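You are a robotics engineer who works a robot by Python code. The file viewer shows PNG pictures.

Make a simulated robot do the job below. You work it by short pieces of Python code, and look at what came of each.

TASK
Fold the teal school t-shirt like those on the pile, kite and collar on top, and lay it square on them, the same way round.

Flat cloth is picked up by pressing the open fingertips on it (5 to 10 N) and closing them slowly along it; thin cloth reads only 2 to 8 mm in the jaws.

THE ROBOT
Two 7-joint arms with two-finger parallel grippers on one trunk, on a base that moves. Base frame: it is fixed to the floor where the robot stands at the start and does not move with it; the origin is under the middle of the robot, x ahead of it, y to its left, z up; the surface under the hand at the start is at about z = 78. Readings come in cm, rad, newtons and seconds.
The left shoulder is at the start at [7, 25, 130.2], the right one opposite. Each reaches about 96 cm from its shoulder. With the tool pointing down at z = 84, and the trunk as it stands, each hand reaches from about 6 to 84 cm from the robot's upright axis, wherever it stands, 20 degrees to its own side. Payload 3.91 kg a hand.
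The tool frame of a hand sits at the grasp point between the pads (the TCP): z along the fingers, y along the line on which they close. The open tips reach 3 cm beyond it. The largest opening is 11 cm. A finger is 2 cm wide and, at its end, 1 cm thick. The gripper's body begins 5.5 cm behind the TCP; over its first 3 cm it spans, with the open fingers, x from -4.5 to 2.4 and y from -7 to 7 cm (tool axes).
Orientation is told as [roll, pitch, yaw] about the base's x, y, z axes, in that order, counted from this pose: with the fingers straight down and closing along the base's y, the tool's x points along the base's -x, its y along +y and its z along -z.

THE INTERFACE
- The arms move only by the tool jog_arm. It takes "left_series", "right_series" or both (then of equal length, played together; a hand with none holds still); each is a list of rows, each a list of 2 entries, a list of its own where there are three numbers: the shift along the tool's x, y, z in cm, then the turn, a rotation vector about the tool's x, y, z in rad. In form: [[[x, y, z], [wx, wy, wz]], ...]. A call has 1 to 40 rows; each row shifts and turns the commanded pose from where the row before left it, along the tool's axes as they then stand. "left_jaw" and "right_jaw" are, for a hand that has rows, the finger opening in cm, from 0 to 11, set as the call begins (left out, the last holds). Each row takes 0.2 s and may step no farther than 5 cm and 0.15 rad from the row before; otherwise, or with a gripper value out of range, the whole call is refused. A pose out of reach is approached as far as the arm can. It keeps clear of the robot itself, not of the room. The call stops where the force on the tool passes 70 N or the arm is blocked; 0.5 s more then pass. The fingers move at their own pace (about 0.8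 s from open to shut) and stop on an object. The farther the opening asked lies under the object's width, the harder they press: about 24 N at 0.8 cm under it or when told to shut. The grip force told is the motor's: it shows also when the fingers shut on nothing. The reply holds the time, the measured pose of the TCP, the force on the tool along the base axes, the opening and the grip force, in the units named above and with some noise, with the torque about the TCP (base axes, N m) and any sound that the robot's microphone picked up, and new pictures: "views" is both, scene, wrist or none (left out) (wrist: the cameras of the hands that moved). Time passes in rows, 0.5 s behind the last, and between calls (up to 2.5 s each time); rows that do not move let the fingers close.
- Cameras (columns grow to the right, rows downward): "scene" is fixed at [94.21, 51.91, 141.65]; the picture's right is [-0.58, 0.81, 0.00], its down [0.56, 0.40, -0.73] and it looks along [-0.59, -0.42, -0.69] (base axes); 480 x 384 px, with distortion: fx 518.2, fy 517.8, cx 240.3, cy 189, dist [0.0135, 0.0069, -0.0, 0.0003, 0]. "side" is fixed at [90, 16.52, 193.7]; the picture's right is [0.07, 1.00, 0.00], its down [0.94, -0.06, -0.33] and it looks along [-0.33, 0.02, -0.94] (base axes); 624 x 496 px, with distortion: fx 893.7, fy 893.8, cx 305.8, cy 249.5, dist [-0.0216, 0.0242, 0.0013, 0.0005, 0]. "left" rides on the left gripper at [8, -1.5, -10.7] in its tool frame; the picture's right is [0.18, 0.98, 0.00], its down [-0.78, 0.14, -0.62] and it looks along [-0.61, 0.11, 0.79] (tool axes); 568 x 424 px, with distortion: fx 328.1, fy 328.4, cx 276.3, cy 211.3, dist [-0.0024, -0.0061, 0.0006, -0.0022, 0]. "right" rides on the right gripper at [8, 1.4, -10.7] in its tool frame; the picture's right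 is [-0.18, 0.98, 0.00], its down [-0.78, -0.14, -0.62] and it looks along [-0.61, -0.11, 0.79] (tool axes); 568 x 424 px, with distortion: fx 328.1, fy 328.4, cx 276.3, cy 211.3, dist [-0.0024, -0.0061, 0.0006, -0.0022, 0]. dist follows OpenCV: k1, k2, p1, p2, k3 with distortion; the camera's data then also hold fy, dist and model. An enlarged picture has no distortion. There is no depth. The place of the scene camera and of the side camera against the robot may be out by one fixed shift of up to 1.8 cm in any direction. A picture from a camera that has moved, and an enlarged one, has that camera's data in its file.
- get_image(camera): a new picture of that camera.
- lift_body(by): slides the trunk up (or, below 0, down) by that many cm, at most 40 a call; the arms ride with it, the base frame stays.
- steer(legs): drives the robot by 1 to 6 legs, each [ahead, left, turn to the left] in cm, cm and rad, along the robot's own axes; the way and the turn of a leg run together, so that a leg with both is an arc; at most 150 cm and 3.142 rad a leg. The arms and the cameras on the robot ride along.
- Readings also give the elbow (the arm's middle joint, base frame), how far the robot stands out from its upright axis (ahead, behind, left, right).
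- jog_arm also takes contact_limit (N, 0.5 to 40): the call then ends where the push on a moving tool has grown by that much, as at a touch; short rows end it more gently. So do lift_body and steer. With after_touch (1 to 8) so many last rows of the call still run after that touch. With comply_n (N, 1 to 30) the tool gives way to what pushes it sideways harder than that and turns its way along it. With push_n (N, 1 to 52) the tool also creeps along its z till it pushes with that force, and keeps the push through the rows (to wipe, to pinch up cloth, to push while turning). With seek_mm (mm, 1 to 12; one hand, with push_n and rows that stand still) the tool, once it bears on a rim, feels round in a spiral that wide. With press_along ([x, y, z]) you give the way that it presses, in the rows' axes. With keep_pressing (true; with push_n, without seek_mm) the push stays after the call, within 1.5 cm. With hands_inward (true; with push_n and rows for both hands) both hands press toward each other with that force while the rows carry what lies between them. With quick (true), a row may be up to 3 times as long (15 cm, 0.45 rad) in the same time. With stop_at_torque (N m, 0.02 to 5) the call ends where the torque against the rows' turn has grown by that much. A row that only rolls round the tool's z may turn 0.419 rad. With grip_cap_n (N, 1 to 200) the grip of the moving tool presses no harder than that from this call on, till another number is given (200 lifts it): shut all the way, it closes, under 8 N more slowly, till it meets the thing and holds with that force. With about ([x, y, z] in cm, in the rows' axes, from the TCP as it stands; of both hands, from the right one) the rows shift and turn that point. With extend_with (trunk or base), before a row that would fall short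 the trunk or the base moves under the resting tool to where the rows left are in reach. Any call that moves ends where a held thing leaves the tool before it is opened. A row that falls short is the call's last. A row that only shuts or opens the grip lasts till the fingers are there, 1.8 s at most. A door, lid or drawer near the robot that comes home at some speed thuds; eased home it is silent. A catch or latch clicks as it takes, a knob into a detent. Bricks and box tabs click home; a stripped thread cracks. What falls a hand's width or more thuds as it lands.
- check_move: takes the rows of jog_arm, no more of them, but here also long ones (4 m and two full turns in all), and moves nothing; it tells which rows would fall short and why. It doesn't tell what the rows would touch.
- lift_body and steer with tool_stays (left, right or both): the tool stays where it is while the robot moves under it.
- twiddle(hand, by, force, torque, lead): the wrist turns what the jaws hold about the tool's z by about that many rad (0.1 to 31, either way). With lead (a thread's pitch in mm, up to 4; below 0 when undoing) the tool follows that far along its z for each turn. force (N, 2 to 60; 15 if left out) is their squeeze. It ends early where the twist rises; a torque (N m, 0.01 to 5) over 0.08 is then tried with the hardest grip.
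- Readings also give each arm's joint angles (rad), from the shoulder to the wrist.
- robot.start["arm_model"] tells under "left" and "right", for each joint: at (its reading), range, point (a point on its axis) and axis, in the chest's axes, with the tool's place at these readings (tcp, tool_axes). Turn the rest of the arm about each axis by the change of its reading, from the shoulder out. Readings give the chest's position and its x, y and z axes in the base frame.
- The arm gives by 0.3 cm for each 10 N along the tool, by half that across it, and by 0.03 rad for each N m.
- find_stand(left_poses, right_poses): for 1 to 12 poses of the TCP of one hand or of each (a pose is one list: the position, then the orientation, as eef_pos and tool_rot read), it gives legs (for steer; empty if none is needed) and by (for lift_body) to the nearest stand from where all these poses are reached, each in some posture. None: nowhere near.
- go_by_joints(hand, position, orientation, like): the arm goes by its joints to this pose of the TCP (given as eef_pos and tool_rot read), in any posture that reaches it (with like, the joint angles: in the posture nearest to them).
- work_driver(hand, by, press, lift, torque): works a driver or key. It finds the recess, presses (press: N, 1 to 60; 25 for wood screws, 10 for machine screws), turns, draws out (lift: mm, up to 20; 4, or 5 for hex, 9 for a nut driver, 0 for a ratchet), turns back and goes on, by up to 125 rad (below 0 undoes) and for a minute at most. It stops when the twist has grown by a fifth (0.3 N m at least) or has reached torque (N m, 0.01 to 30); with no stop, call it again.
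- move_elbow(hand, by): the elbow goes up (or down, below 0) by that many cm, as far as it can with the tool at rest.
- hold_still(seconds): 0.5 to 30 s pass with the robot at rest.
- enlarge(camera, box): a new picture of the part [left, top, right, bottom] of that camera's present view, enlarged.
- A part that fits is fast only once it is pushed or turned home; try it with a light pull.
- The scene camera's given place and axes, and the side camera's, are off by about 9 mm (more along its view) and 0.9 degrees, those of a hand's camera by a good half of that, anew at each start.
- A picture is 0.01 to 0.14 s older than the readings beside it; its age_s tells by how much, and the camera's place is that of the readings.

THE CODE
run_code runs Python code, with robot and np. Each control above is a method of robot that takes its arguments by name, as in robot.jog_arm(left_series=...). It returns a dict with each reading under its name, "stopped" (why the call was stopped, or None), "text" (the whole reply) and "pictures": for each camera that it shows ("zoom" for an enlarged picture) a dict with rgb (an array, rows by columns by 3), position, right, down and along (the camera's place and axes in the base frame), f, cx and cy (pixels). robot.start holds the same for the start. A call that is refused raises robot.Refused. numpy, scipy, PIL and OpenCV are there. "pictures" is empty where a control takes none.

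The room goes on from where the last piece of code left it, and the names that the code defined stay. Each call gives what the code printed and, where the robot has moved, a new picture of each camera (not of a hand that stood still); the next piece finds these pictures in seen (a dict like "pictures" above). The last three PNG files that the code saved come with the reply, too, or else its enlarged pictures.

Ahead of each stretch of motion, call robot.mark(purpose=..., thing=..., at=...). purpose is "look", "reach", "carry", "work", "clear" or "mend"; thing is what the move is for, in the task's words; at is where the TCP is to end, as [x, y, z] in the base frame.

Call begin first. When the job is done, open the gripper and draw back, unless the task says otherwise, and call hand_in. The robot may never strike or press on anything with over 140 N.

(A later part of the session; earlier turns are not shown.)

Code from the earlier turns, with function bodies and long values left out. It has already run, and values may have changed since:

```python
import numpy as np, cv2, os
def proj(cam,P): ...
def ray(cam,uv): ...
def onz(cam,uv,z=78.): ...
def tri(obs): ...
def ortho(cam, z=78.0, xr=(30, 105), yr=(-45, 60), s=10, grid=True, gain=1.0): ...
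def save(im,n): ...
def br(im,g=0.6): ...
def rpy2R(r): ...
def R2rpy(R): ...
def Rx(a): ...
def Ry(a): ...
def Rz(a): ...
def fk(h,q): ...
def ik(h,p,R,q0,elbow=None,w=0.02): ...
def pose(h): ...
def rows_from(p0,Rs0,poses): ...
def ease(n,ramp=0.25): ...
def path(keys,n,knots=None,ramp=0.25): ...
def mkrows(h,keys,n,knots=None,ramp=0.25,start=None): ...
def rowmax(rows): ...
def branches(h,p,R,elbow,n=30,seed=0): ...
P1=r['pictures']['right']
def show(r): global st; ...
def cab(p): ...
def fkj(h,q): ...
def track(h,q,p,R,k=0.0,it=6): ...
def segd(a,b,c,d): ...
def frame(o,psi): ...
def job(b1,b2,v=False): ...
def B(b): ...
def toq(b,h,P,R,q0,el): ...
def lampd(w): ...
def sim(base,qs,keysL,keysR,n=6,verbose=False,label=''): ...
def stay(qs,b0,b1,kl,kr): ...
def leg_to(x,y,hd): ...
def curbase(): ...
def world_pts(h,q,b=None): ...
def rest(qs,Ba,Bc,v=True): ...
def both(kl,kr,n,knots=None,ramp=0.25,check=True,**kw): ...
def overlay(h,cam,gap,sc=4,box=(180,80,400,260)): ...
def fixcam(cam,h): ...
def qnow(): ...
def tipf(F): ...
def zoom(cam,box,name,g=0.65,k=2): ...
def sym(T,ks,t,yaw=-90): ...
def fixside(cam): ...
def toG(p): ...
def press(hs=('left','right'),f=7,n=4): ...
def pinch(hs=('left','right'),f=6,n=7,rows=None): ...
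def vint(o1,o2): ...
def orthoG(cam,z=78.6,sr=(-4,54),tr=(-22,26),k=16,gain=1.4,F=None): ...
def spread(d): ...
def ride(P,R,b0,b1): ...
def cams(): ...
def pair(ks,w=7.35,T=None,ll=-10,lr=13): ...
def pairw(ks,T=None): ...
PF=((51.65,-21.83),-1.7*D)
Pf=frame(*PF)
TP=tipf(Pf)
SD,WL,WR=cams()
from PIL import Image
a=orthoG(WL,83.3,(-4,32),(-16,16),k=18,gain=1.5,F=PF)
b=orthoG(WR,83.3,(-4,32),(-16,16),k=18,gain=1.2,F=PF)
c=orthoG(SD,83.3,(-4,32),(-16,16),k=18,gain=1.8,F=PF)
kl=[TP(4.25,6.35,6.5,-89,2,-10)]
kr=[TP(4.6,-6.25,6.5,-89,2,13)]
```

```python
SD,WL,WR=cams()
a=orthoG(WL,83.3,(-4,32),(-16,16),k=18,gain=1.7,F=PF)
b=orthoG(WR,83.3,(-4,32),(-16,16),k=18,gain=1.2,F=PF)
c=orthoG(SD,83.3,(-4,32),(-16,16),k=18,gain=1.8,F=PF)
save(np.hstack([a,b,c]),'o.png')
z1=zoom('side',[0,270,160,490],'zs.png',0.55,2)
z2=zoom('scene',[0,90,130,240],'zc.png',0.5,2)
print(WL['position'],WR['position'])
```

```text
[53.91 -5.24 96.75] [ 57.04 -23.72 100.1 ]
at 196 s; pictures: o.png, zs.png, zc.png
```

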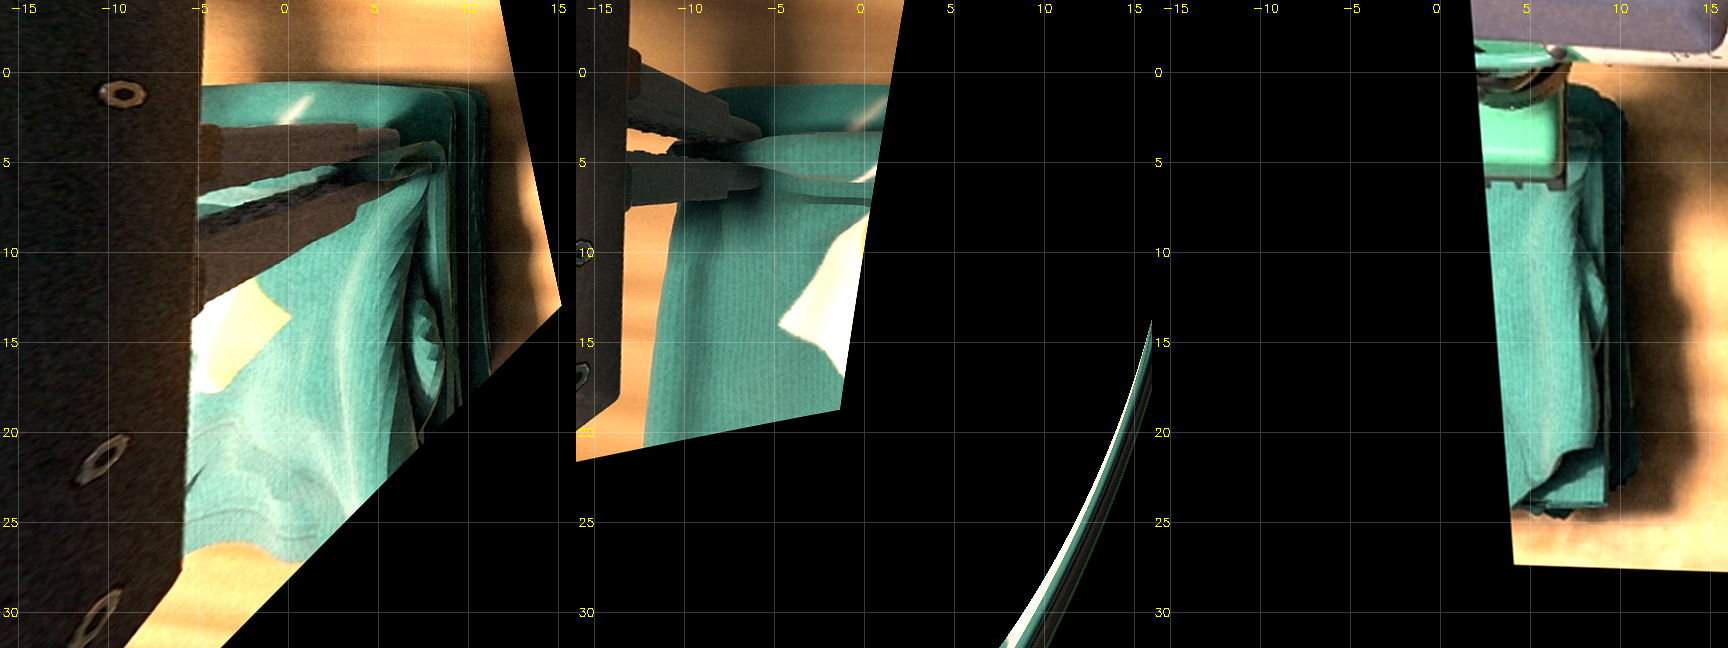

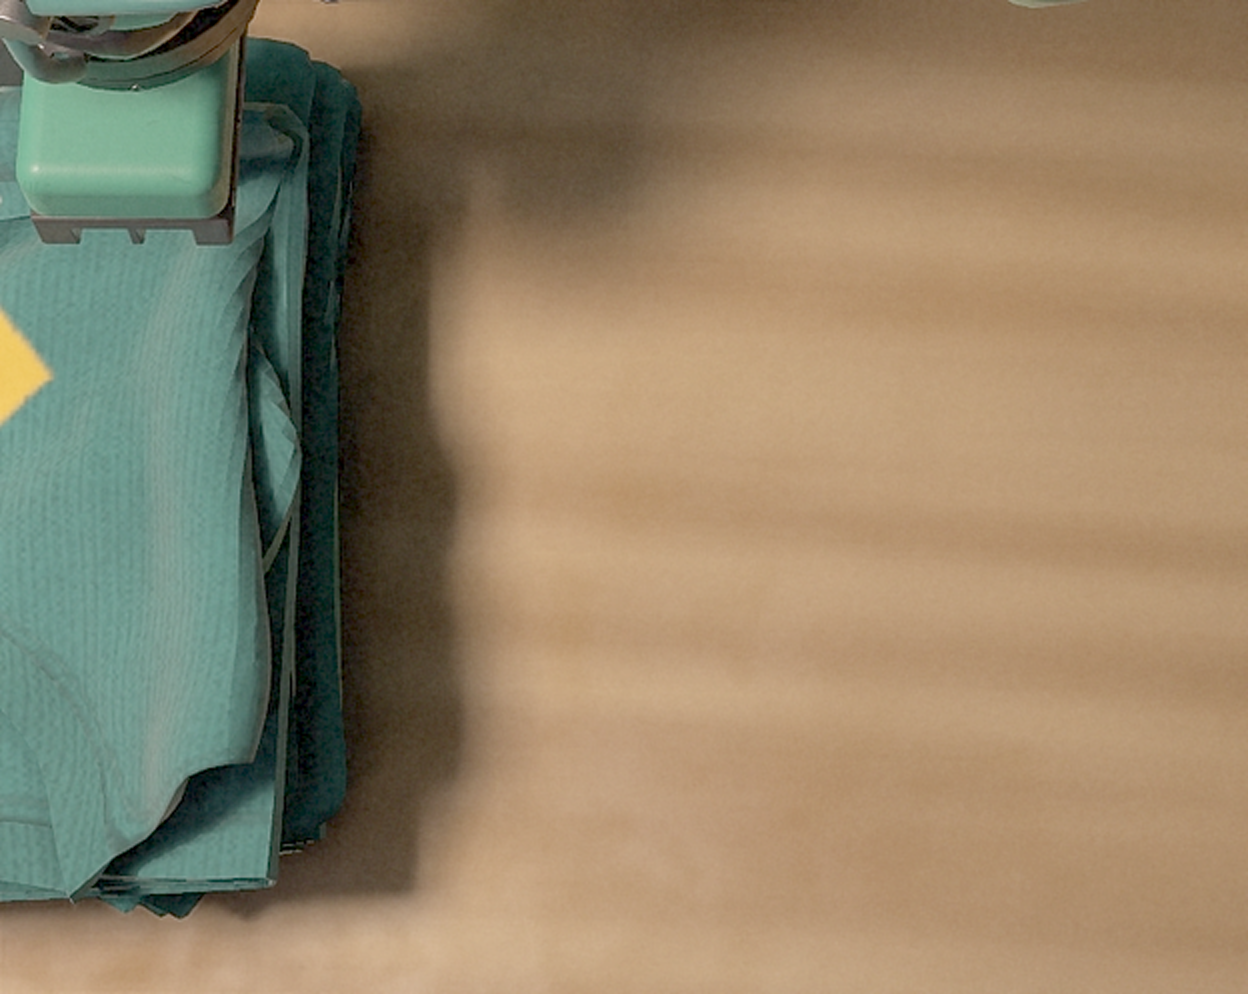

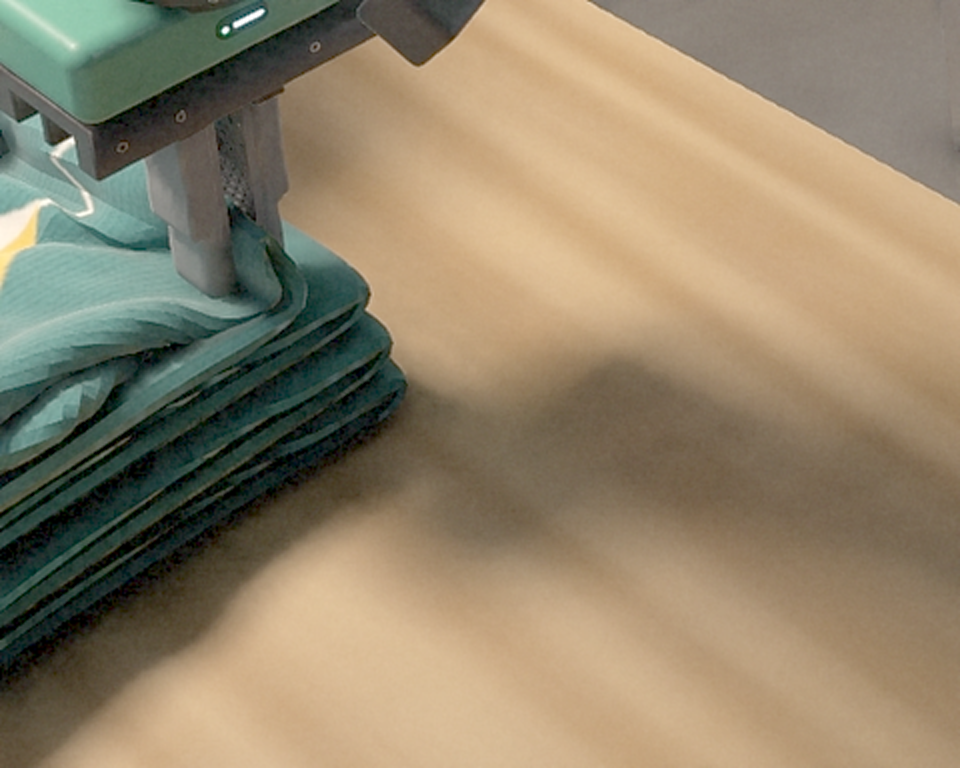

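```python
kl=[TP(0.3,6.35,8.2,-89,2,-10)];kr=[TP(0.6,-6.25,8.2,-89,2,13)]
robot.mark(purpose='clear',thing='teal school t-shirt',at=[float(v) for v in kl[-1][0]])
rw=[[[0,-0.35,-0.6],[0,0,0]],[[0,-0.15,-0.35],[0,0,0]]]
r=robot.jog_arm(left_series=rw,right_series=rw,left_jaw=1.9,right_jaw=1.9,grip_cap_n=200);show(r)
rw=[[[0,-1.6,-0.45],[0,0,0]],[[0,-1.3,-0.2],[0,0,0]],[[0,-0.6,0],[0,0,0]]]
r=robot.jog_arm(left_series=rw,right_series=rw,left_jaw=8.5,right_jaw=8.5);show(r)
z2=zoom('scene',[0,90,130,240],'zc.png',0.5,2)
```

```text
t 196.5 stopped None
left [ 55.46 -14.99  88.38] [  1.49  -9.91 -90.81] F [-0.3, -1.1, 0.0] gap 1.9 0.4 elb [60.3, 21.31, 123.69] cab 31.3 q [1.58, -0.106, -2.03, 1.688, 1.44, -0.949, 0.262]
right [ 55.34 -29.08  88.38] [  2.23  13.12 -90.41] F [0.3, 0.2, 0.4] gap 1.68 0.5 elb [31.79, -60.7, 117.61] cab 116.1 q [1.002, 1.295, -1.466, 2.187, -1.85, 1.098, -0.66]
base [13.8, 2.15, -0.004] chest [14.19, 1.91, 124.24]
  > left joints allow a turn about the tool's z of: [3.142, -2.793]
  > right joints allow a turn about the tool's z of: [3.665, -2.269]
  > stops so far: 1
t 198.1 stopped None
left [ 51.95 -14.84  88.91] [  1.49 -10.08 -90.7 ] F [0.2, -0.8, -0.4] gap 8.5 0.1 elb [60.22, 20.81, 124.02] cab 31.8 q [1.587, -0.119, -2.025, 1.775, 1.384, -0.963, 0.379]
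right [ 51.84 -29.24  88.89] [  2.23  13.01 -90.41] F [0.1, -0.1, 0.2] gap 8.47 0.1 elb [29.39, -61.51, 118.7] cab 117.1 q [0.97, 1.363, -1.471, 2.283, -1.892, 1.08, -0.621]
base [13.81, 2.15, -0.004] chest [14.17, 1.92, 124.24]
  > left joints allow a turn about the tool's z of: [3.316, -3.316]
  > right joints allow a turn about the tool's z of: [3.665, -2.269]
  > stops so far: 1
at 198 s; pictures: scene, right, left, side, zc.png
```

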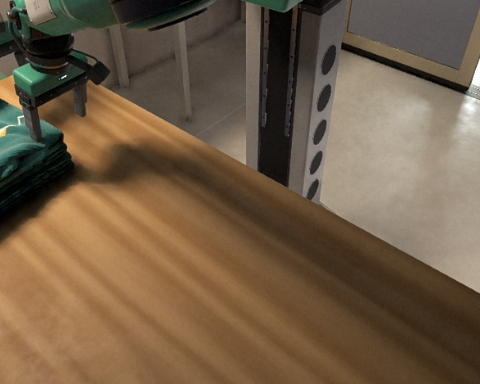

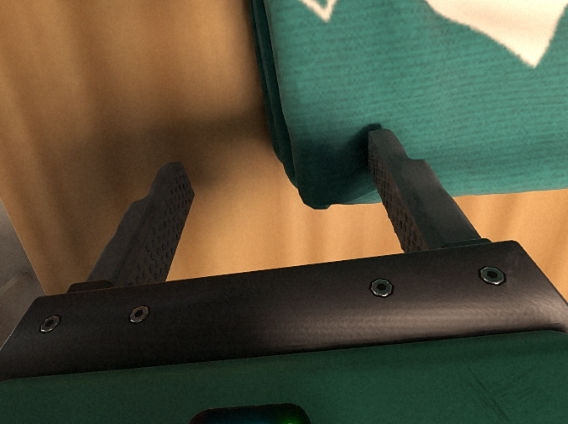

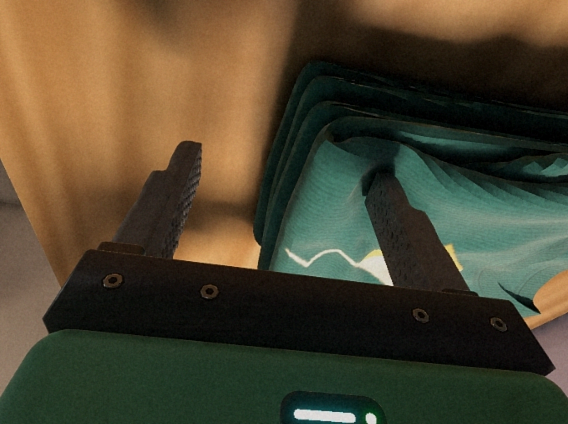

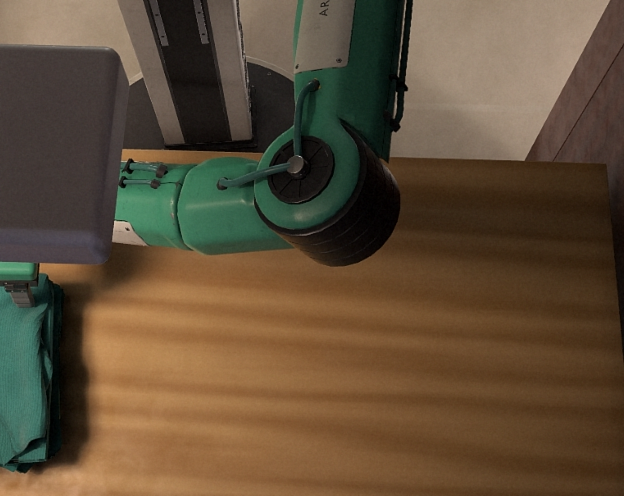

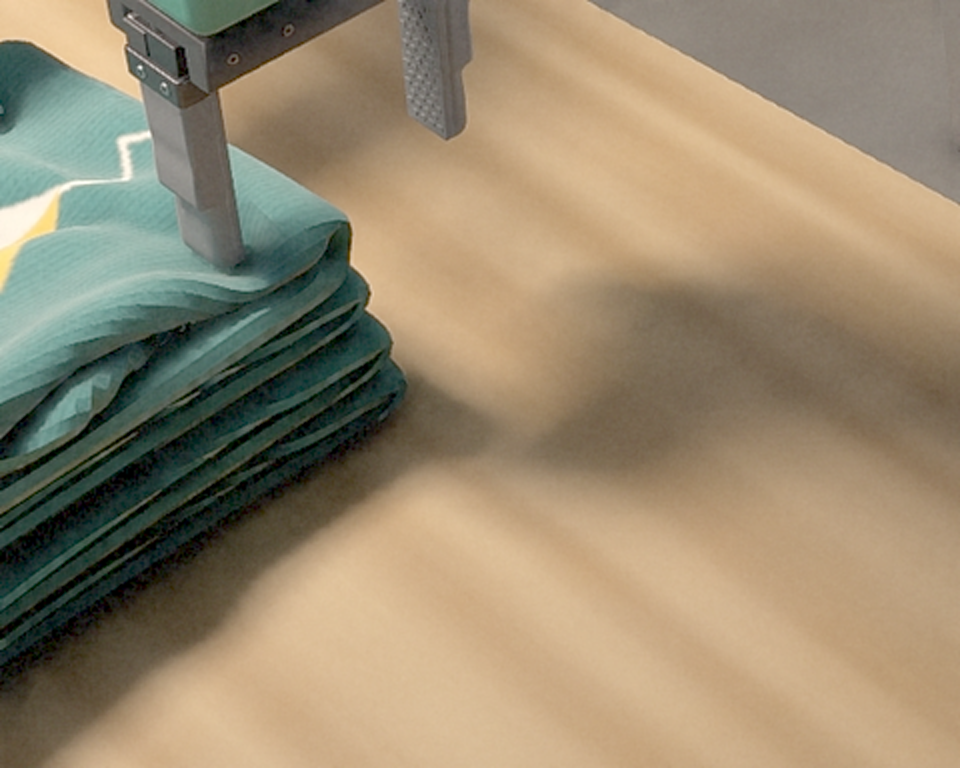

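```python
def vcam(h,k):
    P,R=k; sg=-1 if h=='left' else 1
    c=dict(seen[h]); c['position']=P+R@np.array([8,1.45*sg,-10.7])
    c['right']=R@np.array([-0.18*sg,0.98,0]);c['down']=R@np.array([-0.78,-0.14*sg,-0.62]);c['along']=R@np.array([-0.61,-0.11*sg,0.79])
    return c
cor=np.array([Pf(s,t,85.5)[0] for s,t in [(0,-10),(0,10),(25,10),(25,-10)]])
kl=[TP(0.3,7.0,13,-88,2,-9),TP(2,13,20,-75,5,-5),TP(3,21,24,-60,8,0)]
kr=[TP(0.6,-6.6,13,-88,2,12),TP(0,-6,20,-60,6,7),TP(-1,-4,25,-20,10,0)]
print(np.round(proj(vcam('left',kl[-1]),cor)),np.round(proj(vcam('right',kr[-1]),cor)))
print(kl[-1][0],kr[-1][0])
print(sim(B(curbase()),qnow(),kl,kr))
```

```text
[[ 83. 245.]
 [160. 128.]
 [333. 230.]
 [244. 301.]] [[210.  83.]
 [424. -56.]
 [464. 166.]
 [320. 227.]]
[ 54.85  -0.92 104.97] [ 50.01 -25.78 105.95]
    {'errL': 0.0, 'errR': 2.1, 'cab': 19.7, 'arm': 14.4, 'lamp': 32.1, 'low': 31.8}
{'left': array([ 1.92,  0.21, -1.91,  2.1 ,  1.61, -1.21,  0.78]), 'right': array([ 1.47,  1.22, -1.44,  2.47, -1.66,  1.59, -1.52])}
at 198 s; pictures: none, as the robot has not moved
```

```python
for k in [TP(6,24,25,-70,5,-6),TP(4,25,26,-65,10,-4),TP(0,23,26,-55,14,0),TP(0,23,26,-55,14,-8)]:
    print('L',k[0],np.round(proj(vcam('left',k),cor)).tolist())
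for k in [TP(-5,-2,27,-15,10,0),TP(-3,2,28,-30,6,0),TP(-2,2,30,-35,8,3),TP(-2,0,30,-30,8,6),TP(0,3,28,-45,6,5)]:
    print('R',k[0],np.round(proj(vcam('right',k),cor)).tolist())
for e in [TP(-5,-2,27,-15,10,0),TP(-2,2,30,-35,8,3),TP(0,3,28,-45,6,5)]:
    kl=[TP(0.3,7.0,13,-88,2,-9),TP(1,15,21,-72,7,-6),TP(0,25,26,-55,14,-4)]
    kr=[TP(0.6,-6.6,13,-88,2,12),TP(0,-4,22,-65,5,8),e]
    sim(B(curbase()),qnow(),kl,kr)
```

```text
L [ 58.11   2.3  105.97] [[115.0, 240.0], [155.0, 134.0], [341.0, 215.0], [268.0, 286.0]]
L [ 55.88   3.26 106.95] [[93.0, 240.0], [145.0, 136.0], [319.0, 215.0], [245.0, 282.0]]
L [ 51.61   1.18 106.91] [[71.0, 233.0], [156.0, 129.0], [307.0, 221.0], [222.0, 283.0]]
L [ 51.62   1.59 106.88] [[88.0, 195.0], [171.0, 103.0], [318.0, 203.0], [231.0, 254.0]]
R [ 46.07 -23.67 107.95] [[215.0, 110.0], [403.0, 18.0], [430.0, 194.0], [302.0, 238.0]]
R [ 48.4  -19.73 108.98] [[201.0, 139.0], [350.0, 6.0], [448.0, 173.0], [324.0, 245.0]]
R [ 49.29 -19.91 110.97] [[191.0, 136.0], [318.0, -12.0], [436.0, 144.0], [324.0, 229.0]]
R [ 49.22 -22.07 110.95] [[188.0, 126.0], [329.0, -15.0], [428.0, 150.0], [315.0, 232.0]]
R [ 51.42 -19.08 108.97] [[190.0, 166.0], [289.0, -8.0], [453.0, 131.0], [346.0, 241.0]]
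    {'errL': 0.0, 'errR': 5.3, 'cab': 15.1, 'arm': 14.4, 'lamp': 32.3, 'low': 31.8}
    {'errL': 0.0, 'errR': 1.5, 'cab': 15.1, 'arm': 14.4, 'lamp': 32.3, 'low': 31.8}
    {'errL': 0.0, 'errR': 0.0, 'cab': 15.1, 'arm': 14.4, 'lamp': 32.3, 'low': 31.8}
at 198 s; pictures: none, as the robot has not moved
```

```python
kl=[TP(0.3,7.2,13,-88,2,-9),TP(0.5,15,21,-72,7,-8),TP(0,24,26,-58,13,-10)]
kr=[TP(0.6,-6.8,13,-88,2,12),TP(0,-5,21,-68,4,7),TP(0,1,28,-45,4,1)]
print(np.round(proj(vcam('left',kl[-1]),cor)).tolist(),np.round(proj(vcam('right',kr[-1]),cor)).tolist())
sim(B(curbase()),qnow(),kl,kr)
robot.mark(purpose='clear',thing='teal school t-shirt',at=[float(v) for v in kr[-1][0]])
r=both(kl,kr,12)
```

```text
[[102.0, 199.0], [176.0, 109.0], [325.0, 203.0], [241.0, 253.0]] [[209.0, 142.0], [320.0, -42.0], [487.0, 116.0], [365.0, 228.0]]
    {'errL': 0.0, 'errR': 0.0, 'cab': 13.2, 'arm': 14.5, 'lamp': 32.8, 'low': 31.8}
[(np.float64(2.93), np.float64(0.071)), (np.float64(2.39), np.float64(0.103))]
t 201.1 stopped None
left [ 51.64   2.58 106.83] [  6.07 -15.18 -59.42] F [-0.2, -0.7, -0.8] gap 8.5 0.0 elb [56.3, 39.43, 138.1] cab 13.5 q [1.955, 0.356, -1.878, 2.34, 1.422, -1.133, 0.997]
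right [ 51.5  -20.76 108.98] [  3.61  -2.12 -46.58] F [-0.1, 0.2, 0.1] gap 8.47 0.1 elb [42.09, -56.59, 121.29] cab 110.9 q [1.395, 1.052, -1.236, 2.471, -1.553, 1.724, -0.925]
base [13.8, 2.15, -0.004] chest [14.19, 2.07, 124.36]
  > left joints allow a turn about the tool's z of: [4.014, -2.094]
  > right joints allow a turn about the tool's z of: [3.84, -1.92]
  > stops so far: 1
at 201 s; pictures: scene, right, left, side
```

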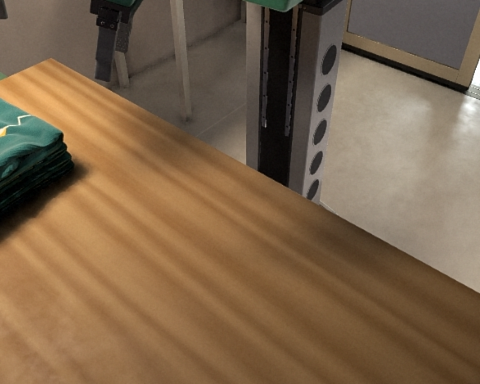

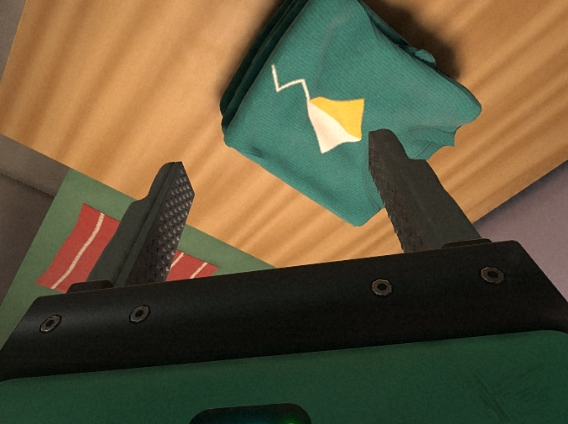

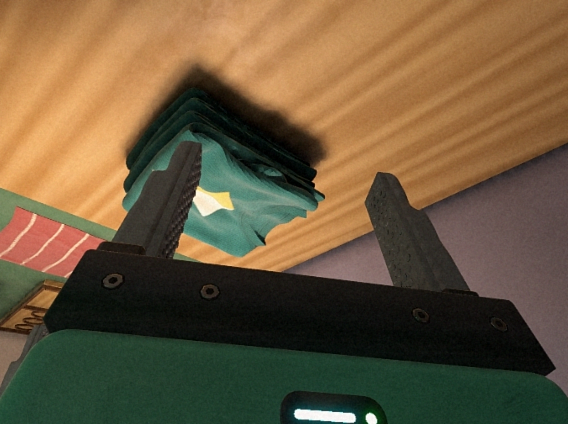

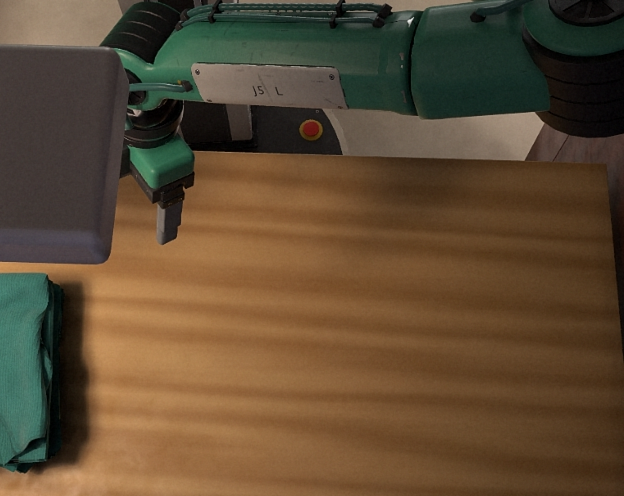

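```python
SD,WL,WR=cams()
zr=zoom('right',[200,0,500,240],'zr.png',0.7,2)
zl=zoom('left',[110,60,345,270],'zl.png',0.6,2)
P1c=P1
a=orthoG(WR,85.6,(-5,31),(-16,16),k=18,gain=1.5,F=PF)
b=orthoG(P1c,83.3,(-5,31),(-16,16),k=18,gain=1.5,F=PF)
c=orthoG(SD,85.6,(-5,31),(-16,16),k=18,gain=1.8,F=PF)
save(np.hstack([a,b,c]),'o.png')
print(WR['position'],WL['position'],P1['position'])
```

```text
[ 46.39 -14.29 119.57] [ 43.56  10.1  114.6 ] [ 44.85 -12.75 113.73]
at 201 s; pictures: zr.png, zl.png, o.png
```

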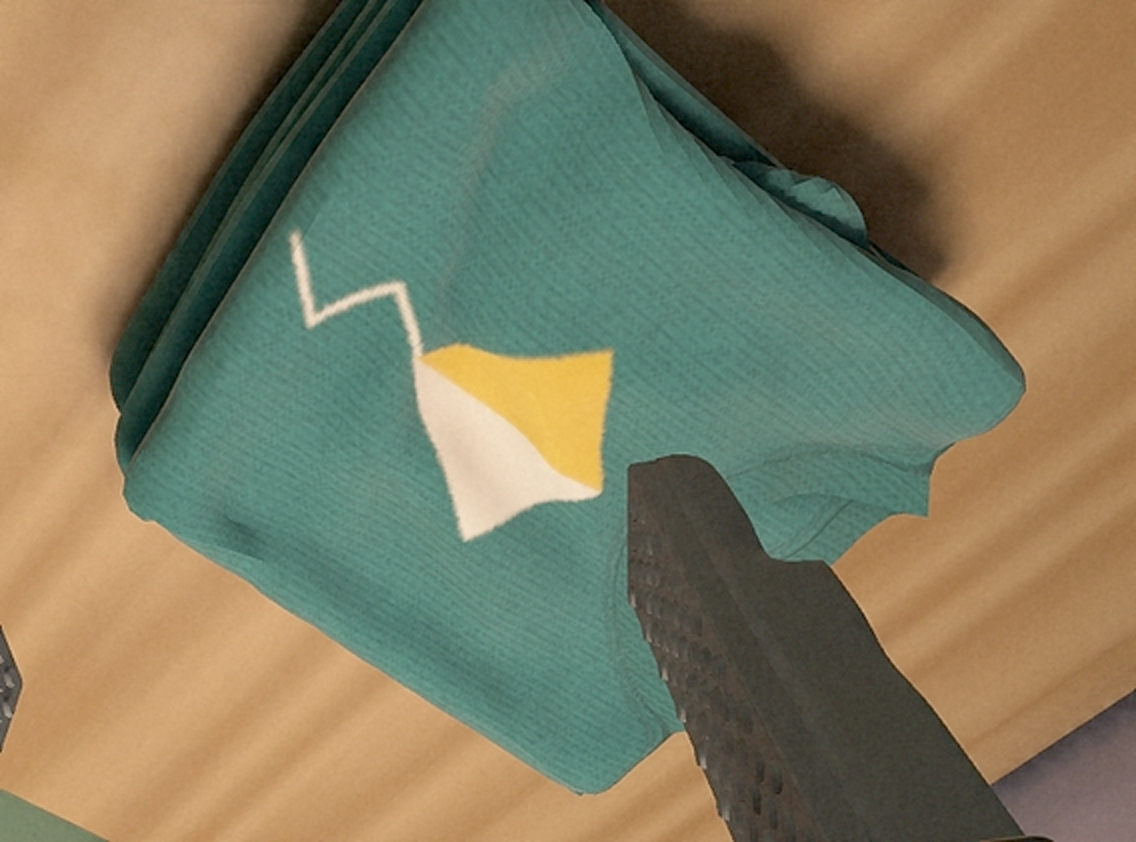

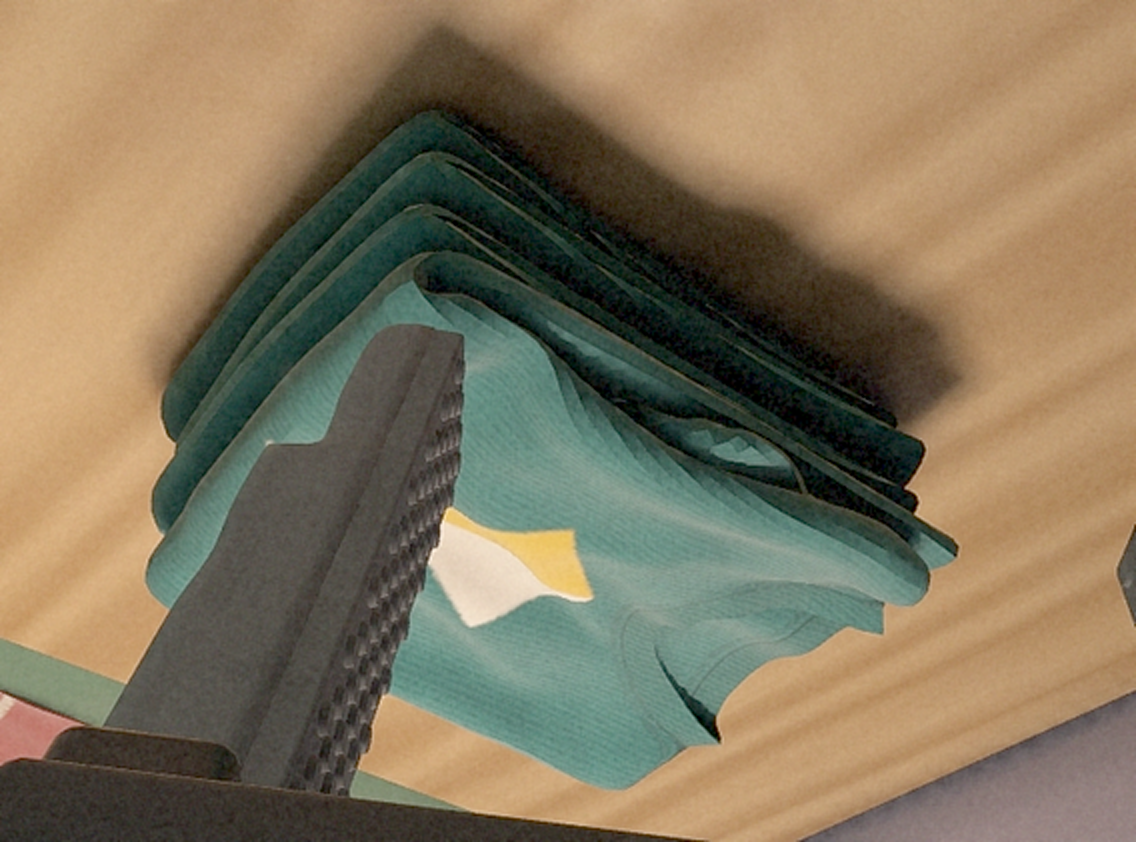

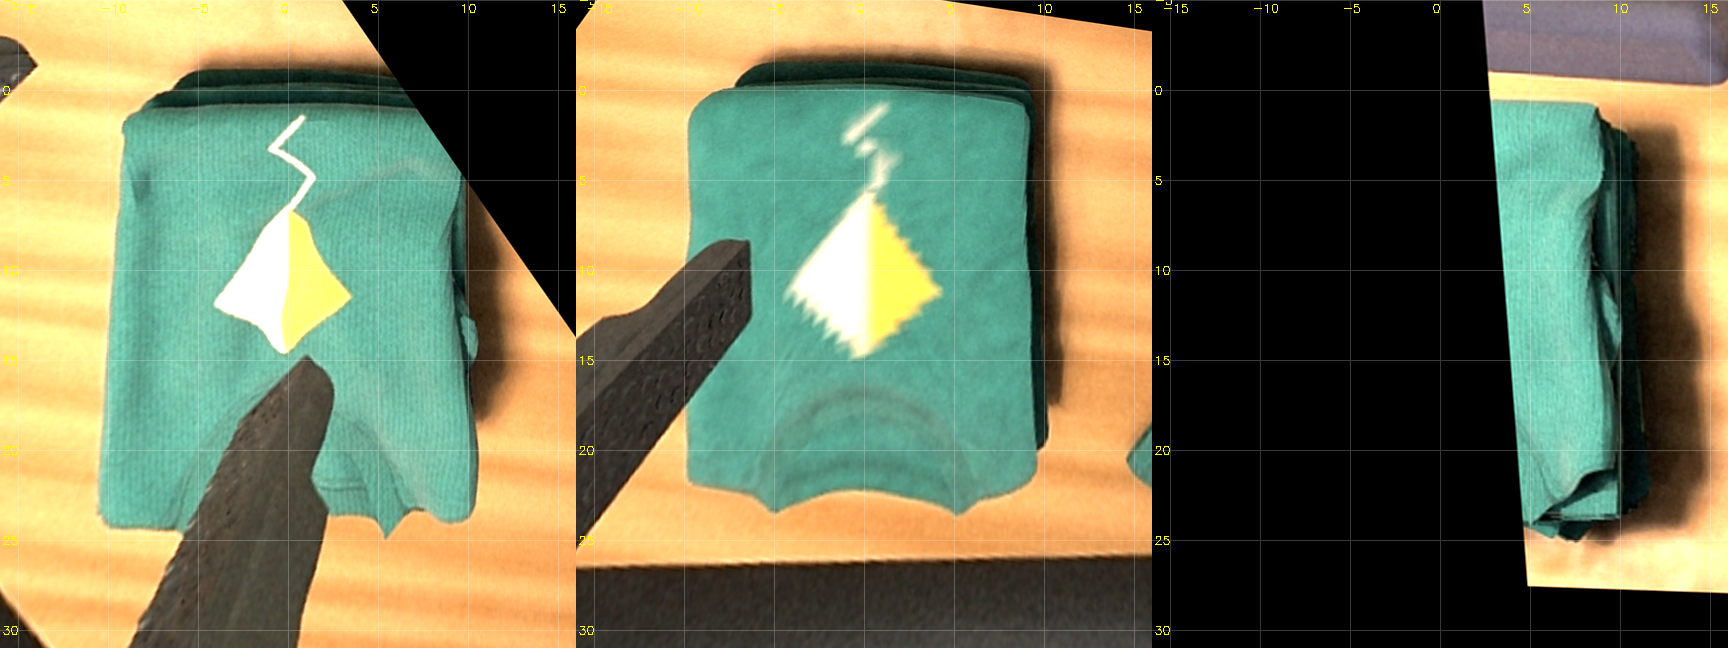

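```python
ZR=fixcam(zr,'right');ZL=fixcam(zl,'left')
def toP(p): 
    q=Rz(PF[1]).T@(np.array(p)-[PF[0][0],PF[0][1],78]);return np.round(q,1)
pts={'kiteL':((611,351),(573,531)),'kiteTop':((601,492),(592,599)),'kiteR':((465,541),(470,627)),'collarL':((928,515),(884,632)),'shL':((1020,395),(922,598)),'shR':((595,793),(622,789)),'nearR':((127,497),(148,585))}
for k,(u,v) in pts.items():
    o=tri([(ZR,(u[0]/2,u[1]/2)),(ZL,(v[0]/2,v[1]/2))])
    p=o[0] if isinstance(o,tuple) else o
    print(k,toP(p),o[1] if isinstance(o,tuple) else '')
z1=zoom('side',[0,260,180,490],'zs.png',0.55,2)
z2=zoom('scene',[0,90,130,240],'zc.png',0.5,2)
```

```text
kiteL [11.3  3.5  8.2] [array([0.1, 0. ]), array([-0. , -0.1])]
kiteTop [15.  -0.3  7.1] [array([0.3, 0.1]), array([-0.1, -0.2])]
kiteR [12.1 -4.1  7.5] [array([1.2, 0.6]), array([-0.9, -0.7])]
collarL [25.1  5.4  7.3] [array([-1.5, -0.8]), array([1.1, 1. ])]
shL [22.   9.7  9.5] [array([-1.8, -0.9]), array([1.2, 1.1])]
shR [ 24.2 -10.1   7.8] [array([2. , 1.2]), array([-1.5, -1.3])]
nearR [ 1.8 -8.7  7.8] [array([3.6, 1.5]), array([-3.5, -1.4])]
at 201 s; pictures: zs.png, zc.png
```

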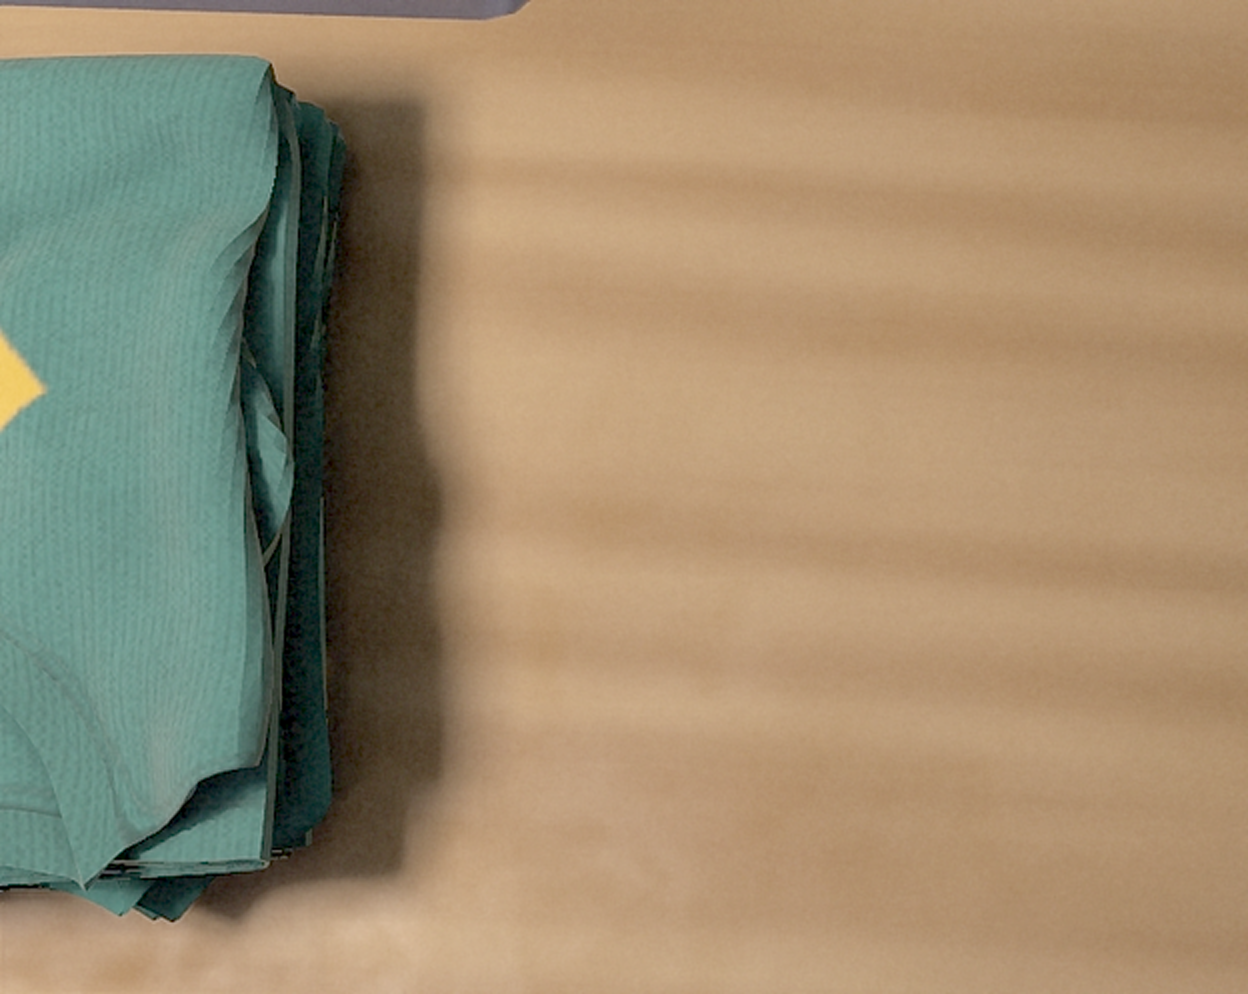

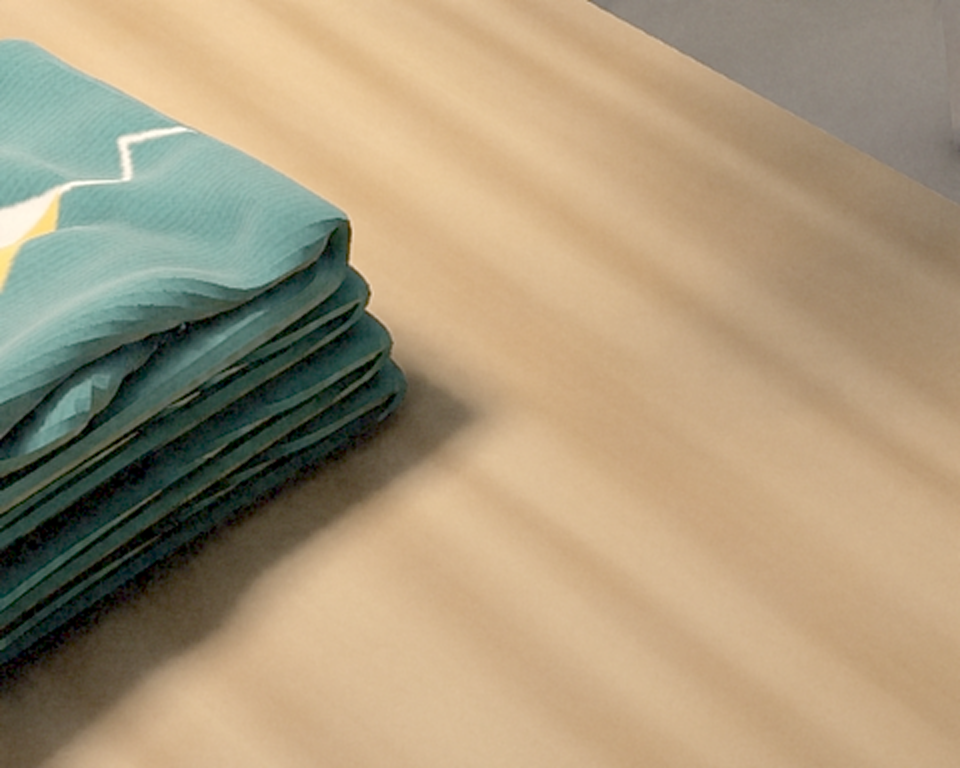

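```python
kl=[TP(7,14,20,-76,6,-7),TP(13.3,7.6,12.5,-90,0,-4),TP(13.5,7.2,7.8,-90,0,-4)]
kr=[TP(-1.5,-3,28,-45,5,2),TP(-3,-7,28,-45,6,4),TP(-3.5,-8,28,-45,6,5)]
sim(B(curbase()),qnow(),kl,kr,verbose=True)
print(robot.check_move(left_series=mkrows('left',kl,14),right_series=mkrows('right',kr,14))['text'])
```

```text
L [ 1.8   0.11 -1.92  1.89  1.57 -1.09  0.42] [ 59.9   29.19 132.88]  R [ 1.43  1.21 -1.28  2.48 -1.52  1.66 -1.07] [ 36.35 -59.92 122.76] lamp 34
    L [ 1.61 -0.09 -1.94  1.42  1.68 -1.14 -0.11] [ 60.47  21.3  125.39]  R [ 1.61  1.4  -1.47  2.48 -1.47  1.55 -1.25] [ 29.03 -62.28 124.87] lamp 34
    L [ 1.54 -0.12 -1.99  1.36  1.64 -1.09 -0.13] [ 60.24  20.14 122.41]  R [ 1.79  1.46 -1.67  2.48 -1.44  1.52 -1.31] [ 26.76 -62.68 125.57] lamp 38
    {'errL': 0.0, 'errR': 1.8, 'cab': 15.5, 'arm': 19.9, 'lamp': 33.6, 'low': 34.4}
right hand would fall short: row 7, 9, 11, 14 (row 7: joint 4 at its end (1 is at the shoulder); short by 0.9 cm and 0.0 rad; the last pose is in reach with the trunk moved by -10.0 cm; with extend_with the robot looks for a place from which the rows are in reach)
at 201 s; pictures: scene, side
```

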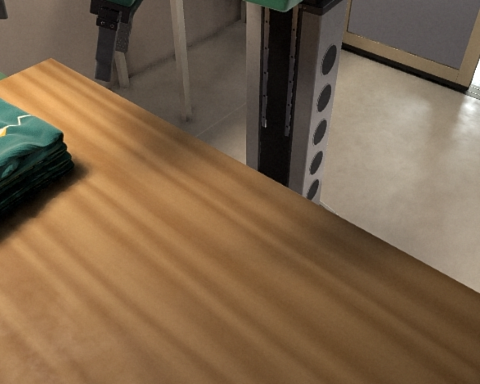

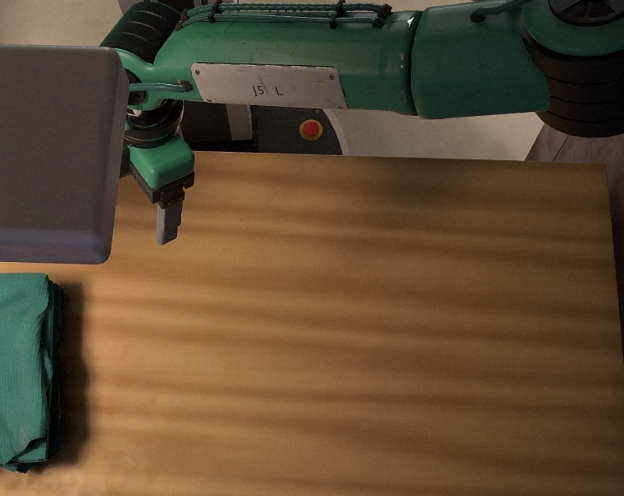

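```python
kr=[TP(0.3,-4,27.5,-45,3,2),TP(0.5,-9,26.5,-45,2,4),TP(0.5,-10,26,-45,2,5)]
sim(B(curbase()),qnow(),kl,kr)
robot.mark(purpose='reach',thing='teal school t-shirt',at=[float(v) for v in kl[-1][0]])
r=both(kl,kr,13,left_jaw=7.0)
robot.mark(purpose='work',thing='teal school t-shirt',at=[float(v) for v in TP(13.5,7.2,6.8,-90,0,-4)[0]])
r=press(('left',),8,4)
z2=zoom('scene',[0,90,130,240],'zc.png',0.5,2)
```

```text
{'errL': 0.0, 'errR': 0.0, 'cab': 15.5, 'arm': 20.2, 'lamp': 33.6, 'low': 34.3}
[(np.float64(3.24), np.float64(0.072)), (np.float64(1.1), np.float64(0.011))]
t 204.1 stopped None
left [ 65.38 -14.81  88.84] [  0.    -4.3  -91.39] F [-0.4, -0.4, 0.9] gap 7.0 0.0 elb [60.19, 20.7, 122.39] cab 31.9 q [1.539, -0.12, -1.977, 1.372, 1.628, -1.093, -0.113]
right [ 51.71 -32.09 106.95] [  4.58   1.89 -47.1 ] F [0.0, 0.2, 0.0] gap 8.47 0.0 elb [27.6, -62.2, 123.1] cab 118.0 q [1.283, 1.447, -1.206, 2.403, -1.524, 1.564, -1.365]
base [13.8, 2.15, -0.004] chest [14.19, 1.92, 124.38]
  > left joints allow a turn about the tool's z of: [2.793, -3.142]
  > right joints allow a turn about the tool's z of: [4.363, -1.571]
  > stops so far: 1
t 205.3 stopped None
left [ 65.38 -14.85  88.19] [  0.    -4.3  -91.39] F [-0.4, 0.4, 4.5] gap 7.0 0.1 elb [60.1, 20.5, 121.9] cab 32.1 q [1.527, -0.124, -1.983, 1.36, 1.621, -1.087, -0.115]
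right [ 51.69 -32.08 106.97] [  4.58   1.89 -47.1 ] F [0.1, 0.1, 0.1] gap 8.47 0.0 elb [27.6, -62.2, 123.1] cab 118.0 q [1.283, 1.447, -1.206, 2.403, -1.525, 1.564, -1.365]
base [13.8, 2.15, -0.004] chest [14.15, 1.94, 124.38]
  > left_mean force: [-0.06, -0.09, 2.13]
  > right_mean force: [0.06, 0.15, 0.04]
  > left joints allow a turn about the tool's z of: [2.793, -3.142]
  > stops so far: 1
at 205 s; pictures: scene, right, left, side, zc.png
```

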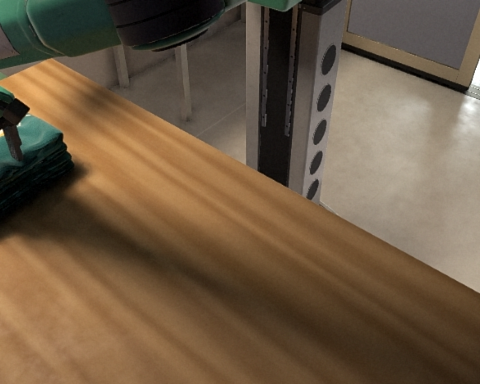

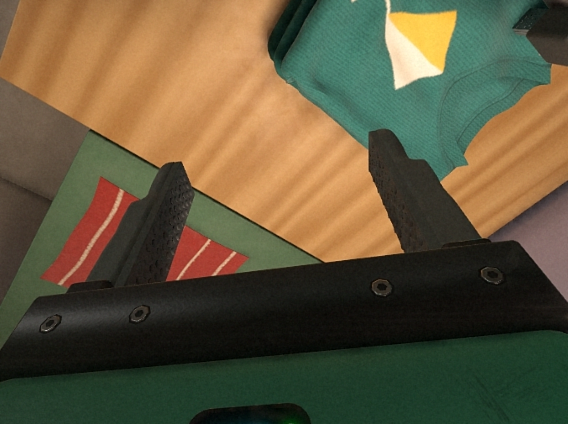

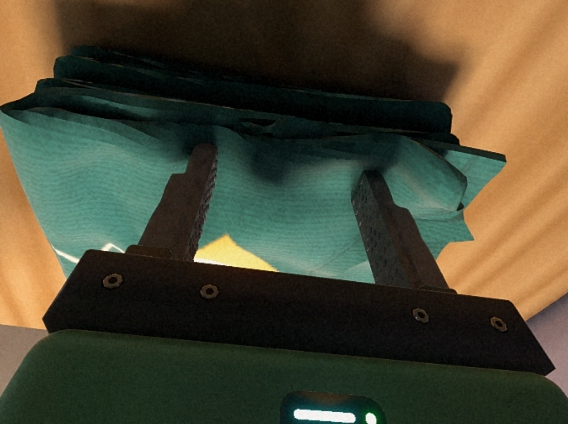

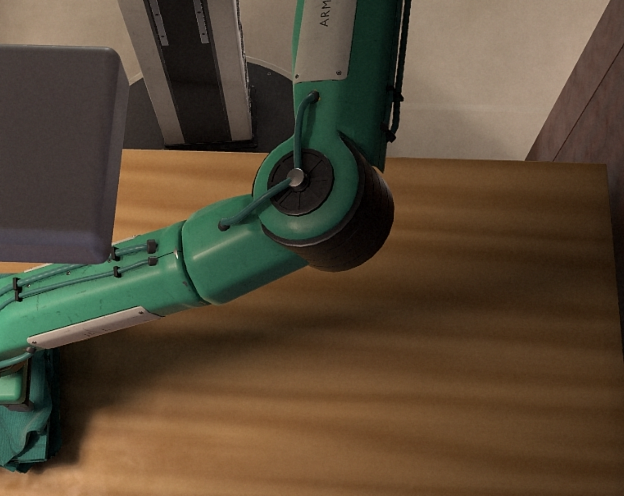

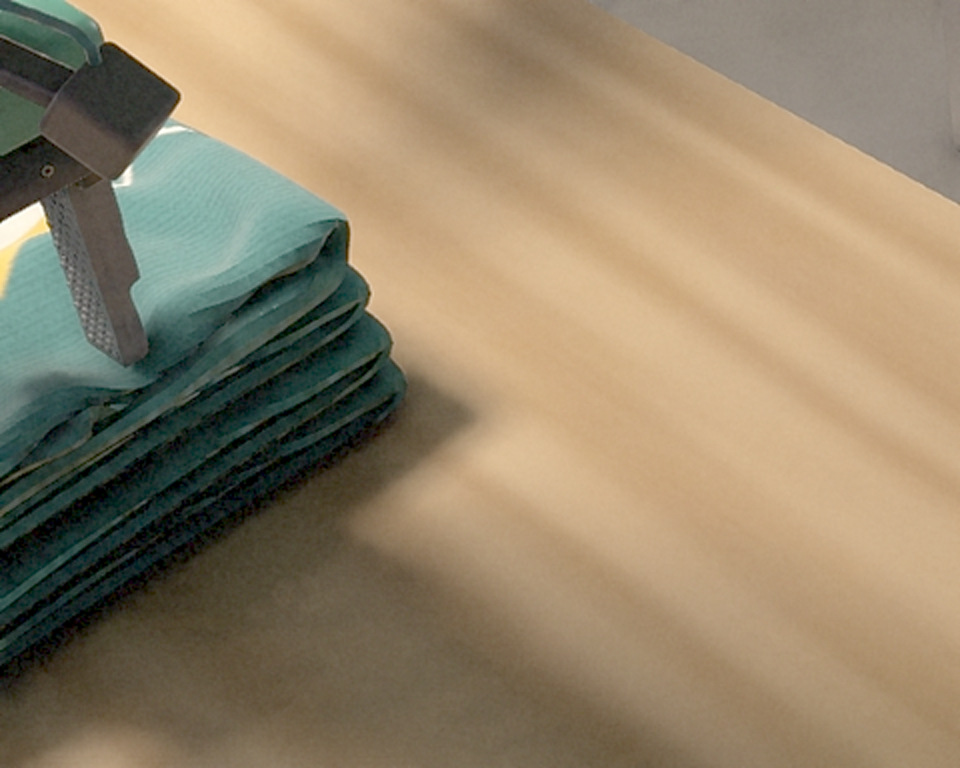

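```python
kl=[TP(13.7,7.2,10.3,-90,0,-4),TP(15.4,7.4,11.6,-90,0,-4),TP(17.0,7.6,10.3,-90,0,-4),TP(17.1,7.6,7.3,-90,0,-4)]
robot.mark(purpose='work',thing='teal school t-shirt',at=[float(v) for v in kl[-1][0]])
r=both(kl,None,9)
r=press(('left',),7,3)
z2=zoom('scene',[0,90,130,240],'zc.png',0.5,2)
```

```text
[(np.float64(1.49), np.float64(0.003))]
t 207.5 stopped None
left [ 68.89 -14.59  88.28] [ -0.11  -3.78 -91.9 ] F [-0.4, -0.8, 2.6] gap 7.0 0.0 elb [59.99, 20.2, 121.11] cab 32.4 q [1.508, -0.131, -1.962, 1.248, 1.649, -1.122, -0.236]
right [ 51.69 -32.09 106.98] [  4.58   1.89 -47.1 ] F [0.1, 0.1, 0.0] gap 8.47 0.1 elb [27.59, -62.19, 123.2] cab 118.0 q [1.283, 1.447, -1.206, 2.403, -1.525, 1.566, -1.365]
base [13.8, 2.15, -0.004] chest [14.17, 1.92, 124.39]
  > left joints allow a turn about the tool's z of: [2.618, -3.316]
  > stops so far: 1
t 208.3 stopped None
left [ 68.93 -14.61  88.13] [ -0.17  -3.9  -91.9 ] F [-0.3, -0.7, 4.9] gap 7.0 0.2 elb [60.0, 20.19, 121.0] cab 32.4 q [1.503, -0.131, -1.96, 1.243, 1.651, -1.122, -0.237]
right [ 51.69 -32.09 106.97] [  4.58   1.89 -47.1 ] F [0.2, 0.0, 0.2] gap 8.47 0.1 elb [27.61, -62.2, 123.1] cab 118.0 q [1.283, 1.447, -1.206, 2.403, -1.525, 1.566, -1.365]
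base [13.8, 2.15, -0.004] chest [14.15, 1.92, 124.39]
  > left_mean force: [-0.17, -0.84, 4.02]
  > right_mean force: [0.07, 0.08, 0.08]
  > left joints allow a turn about the tool's z of: [2.618, -3.316]
  > stops so far: 1
at 209 s; pictures: scene, left, side, zc.png
```

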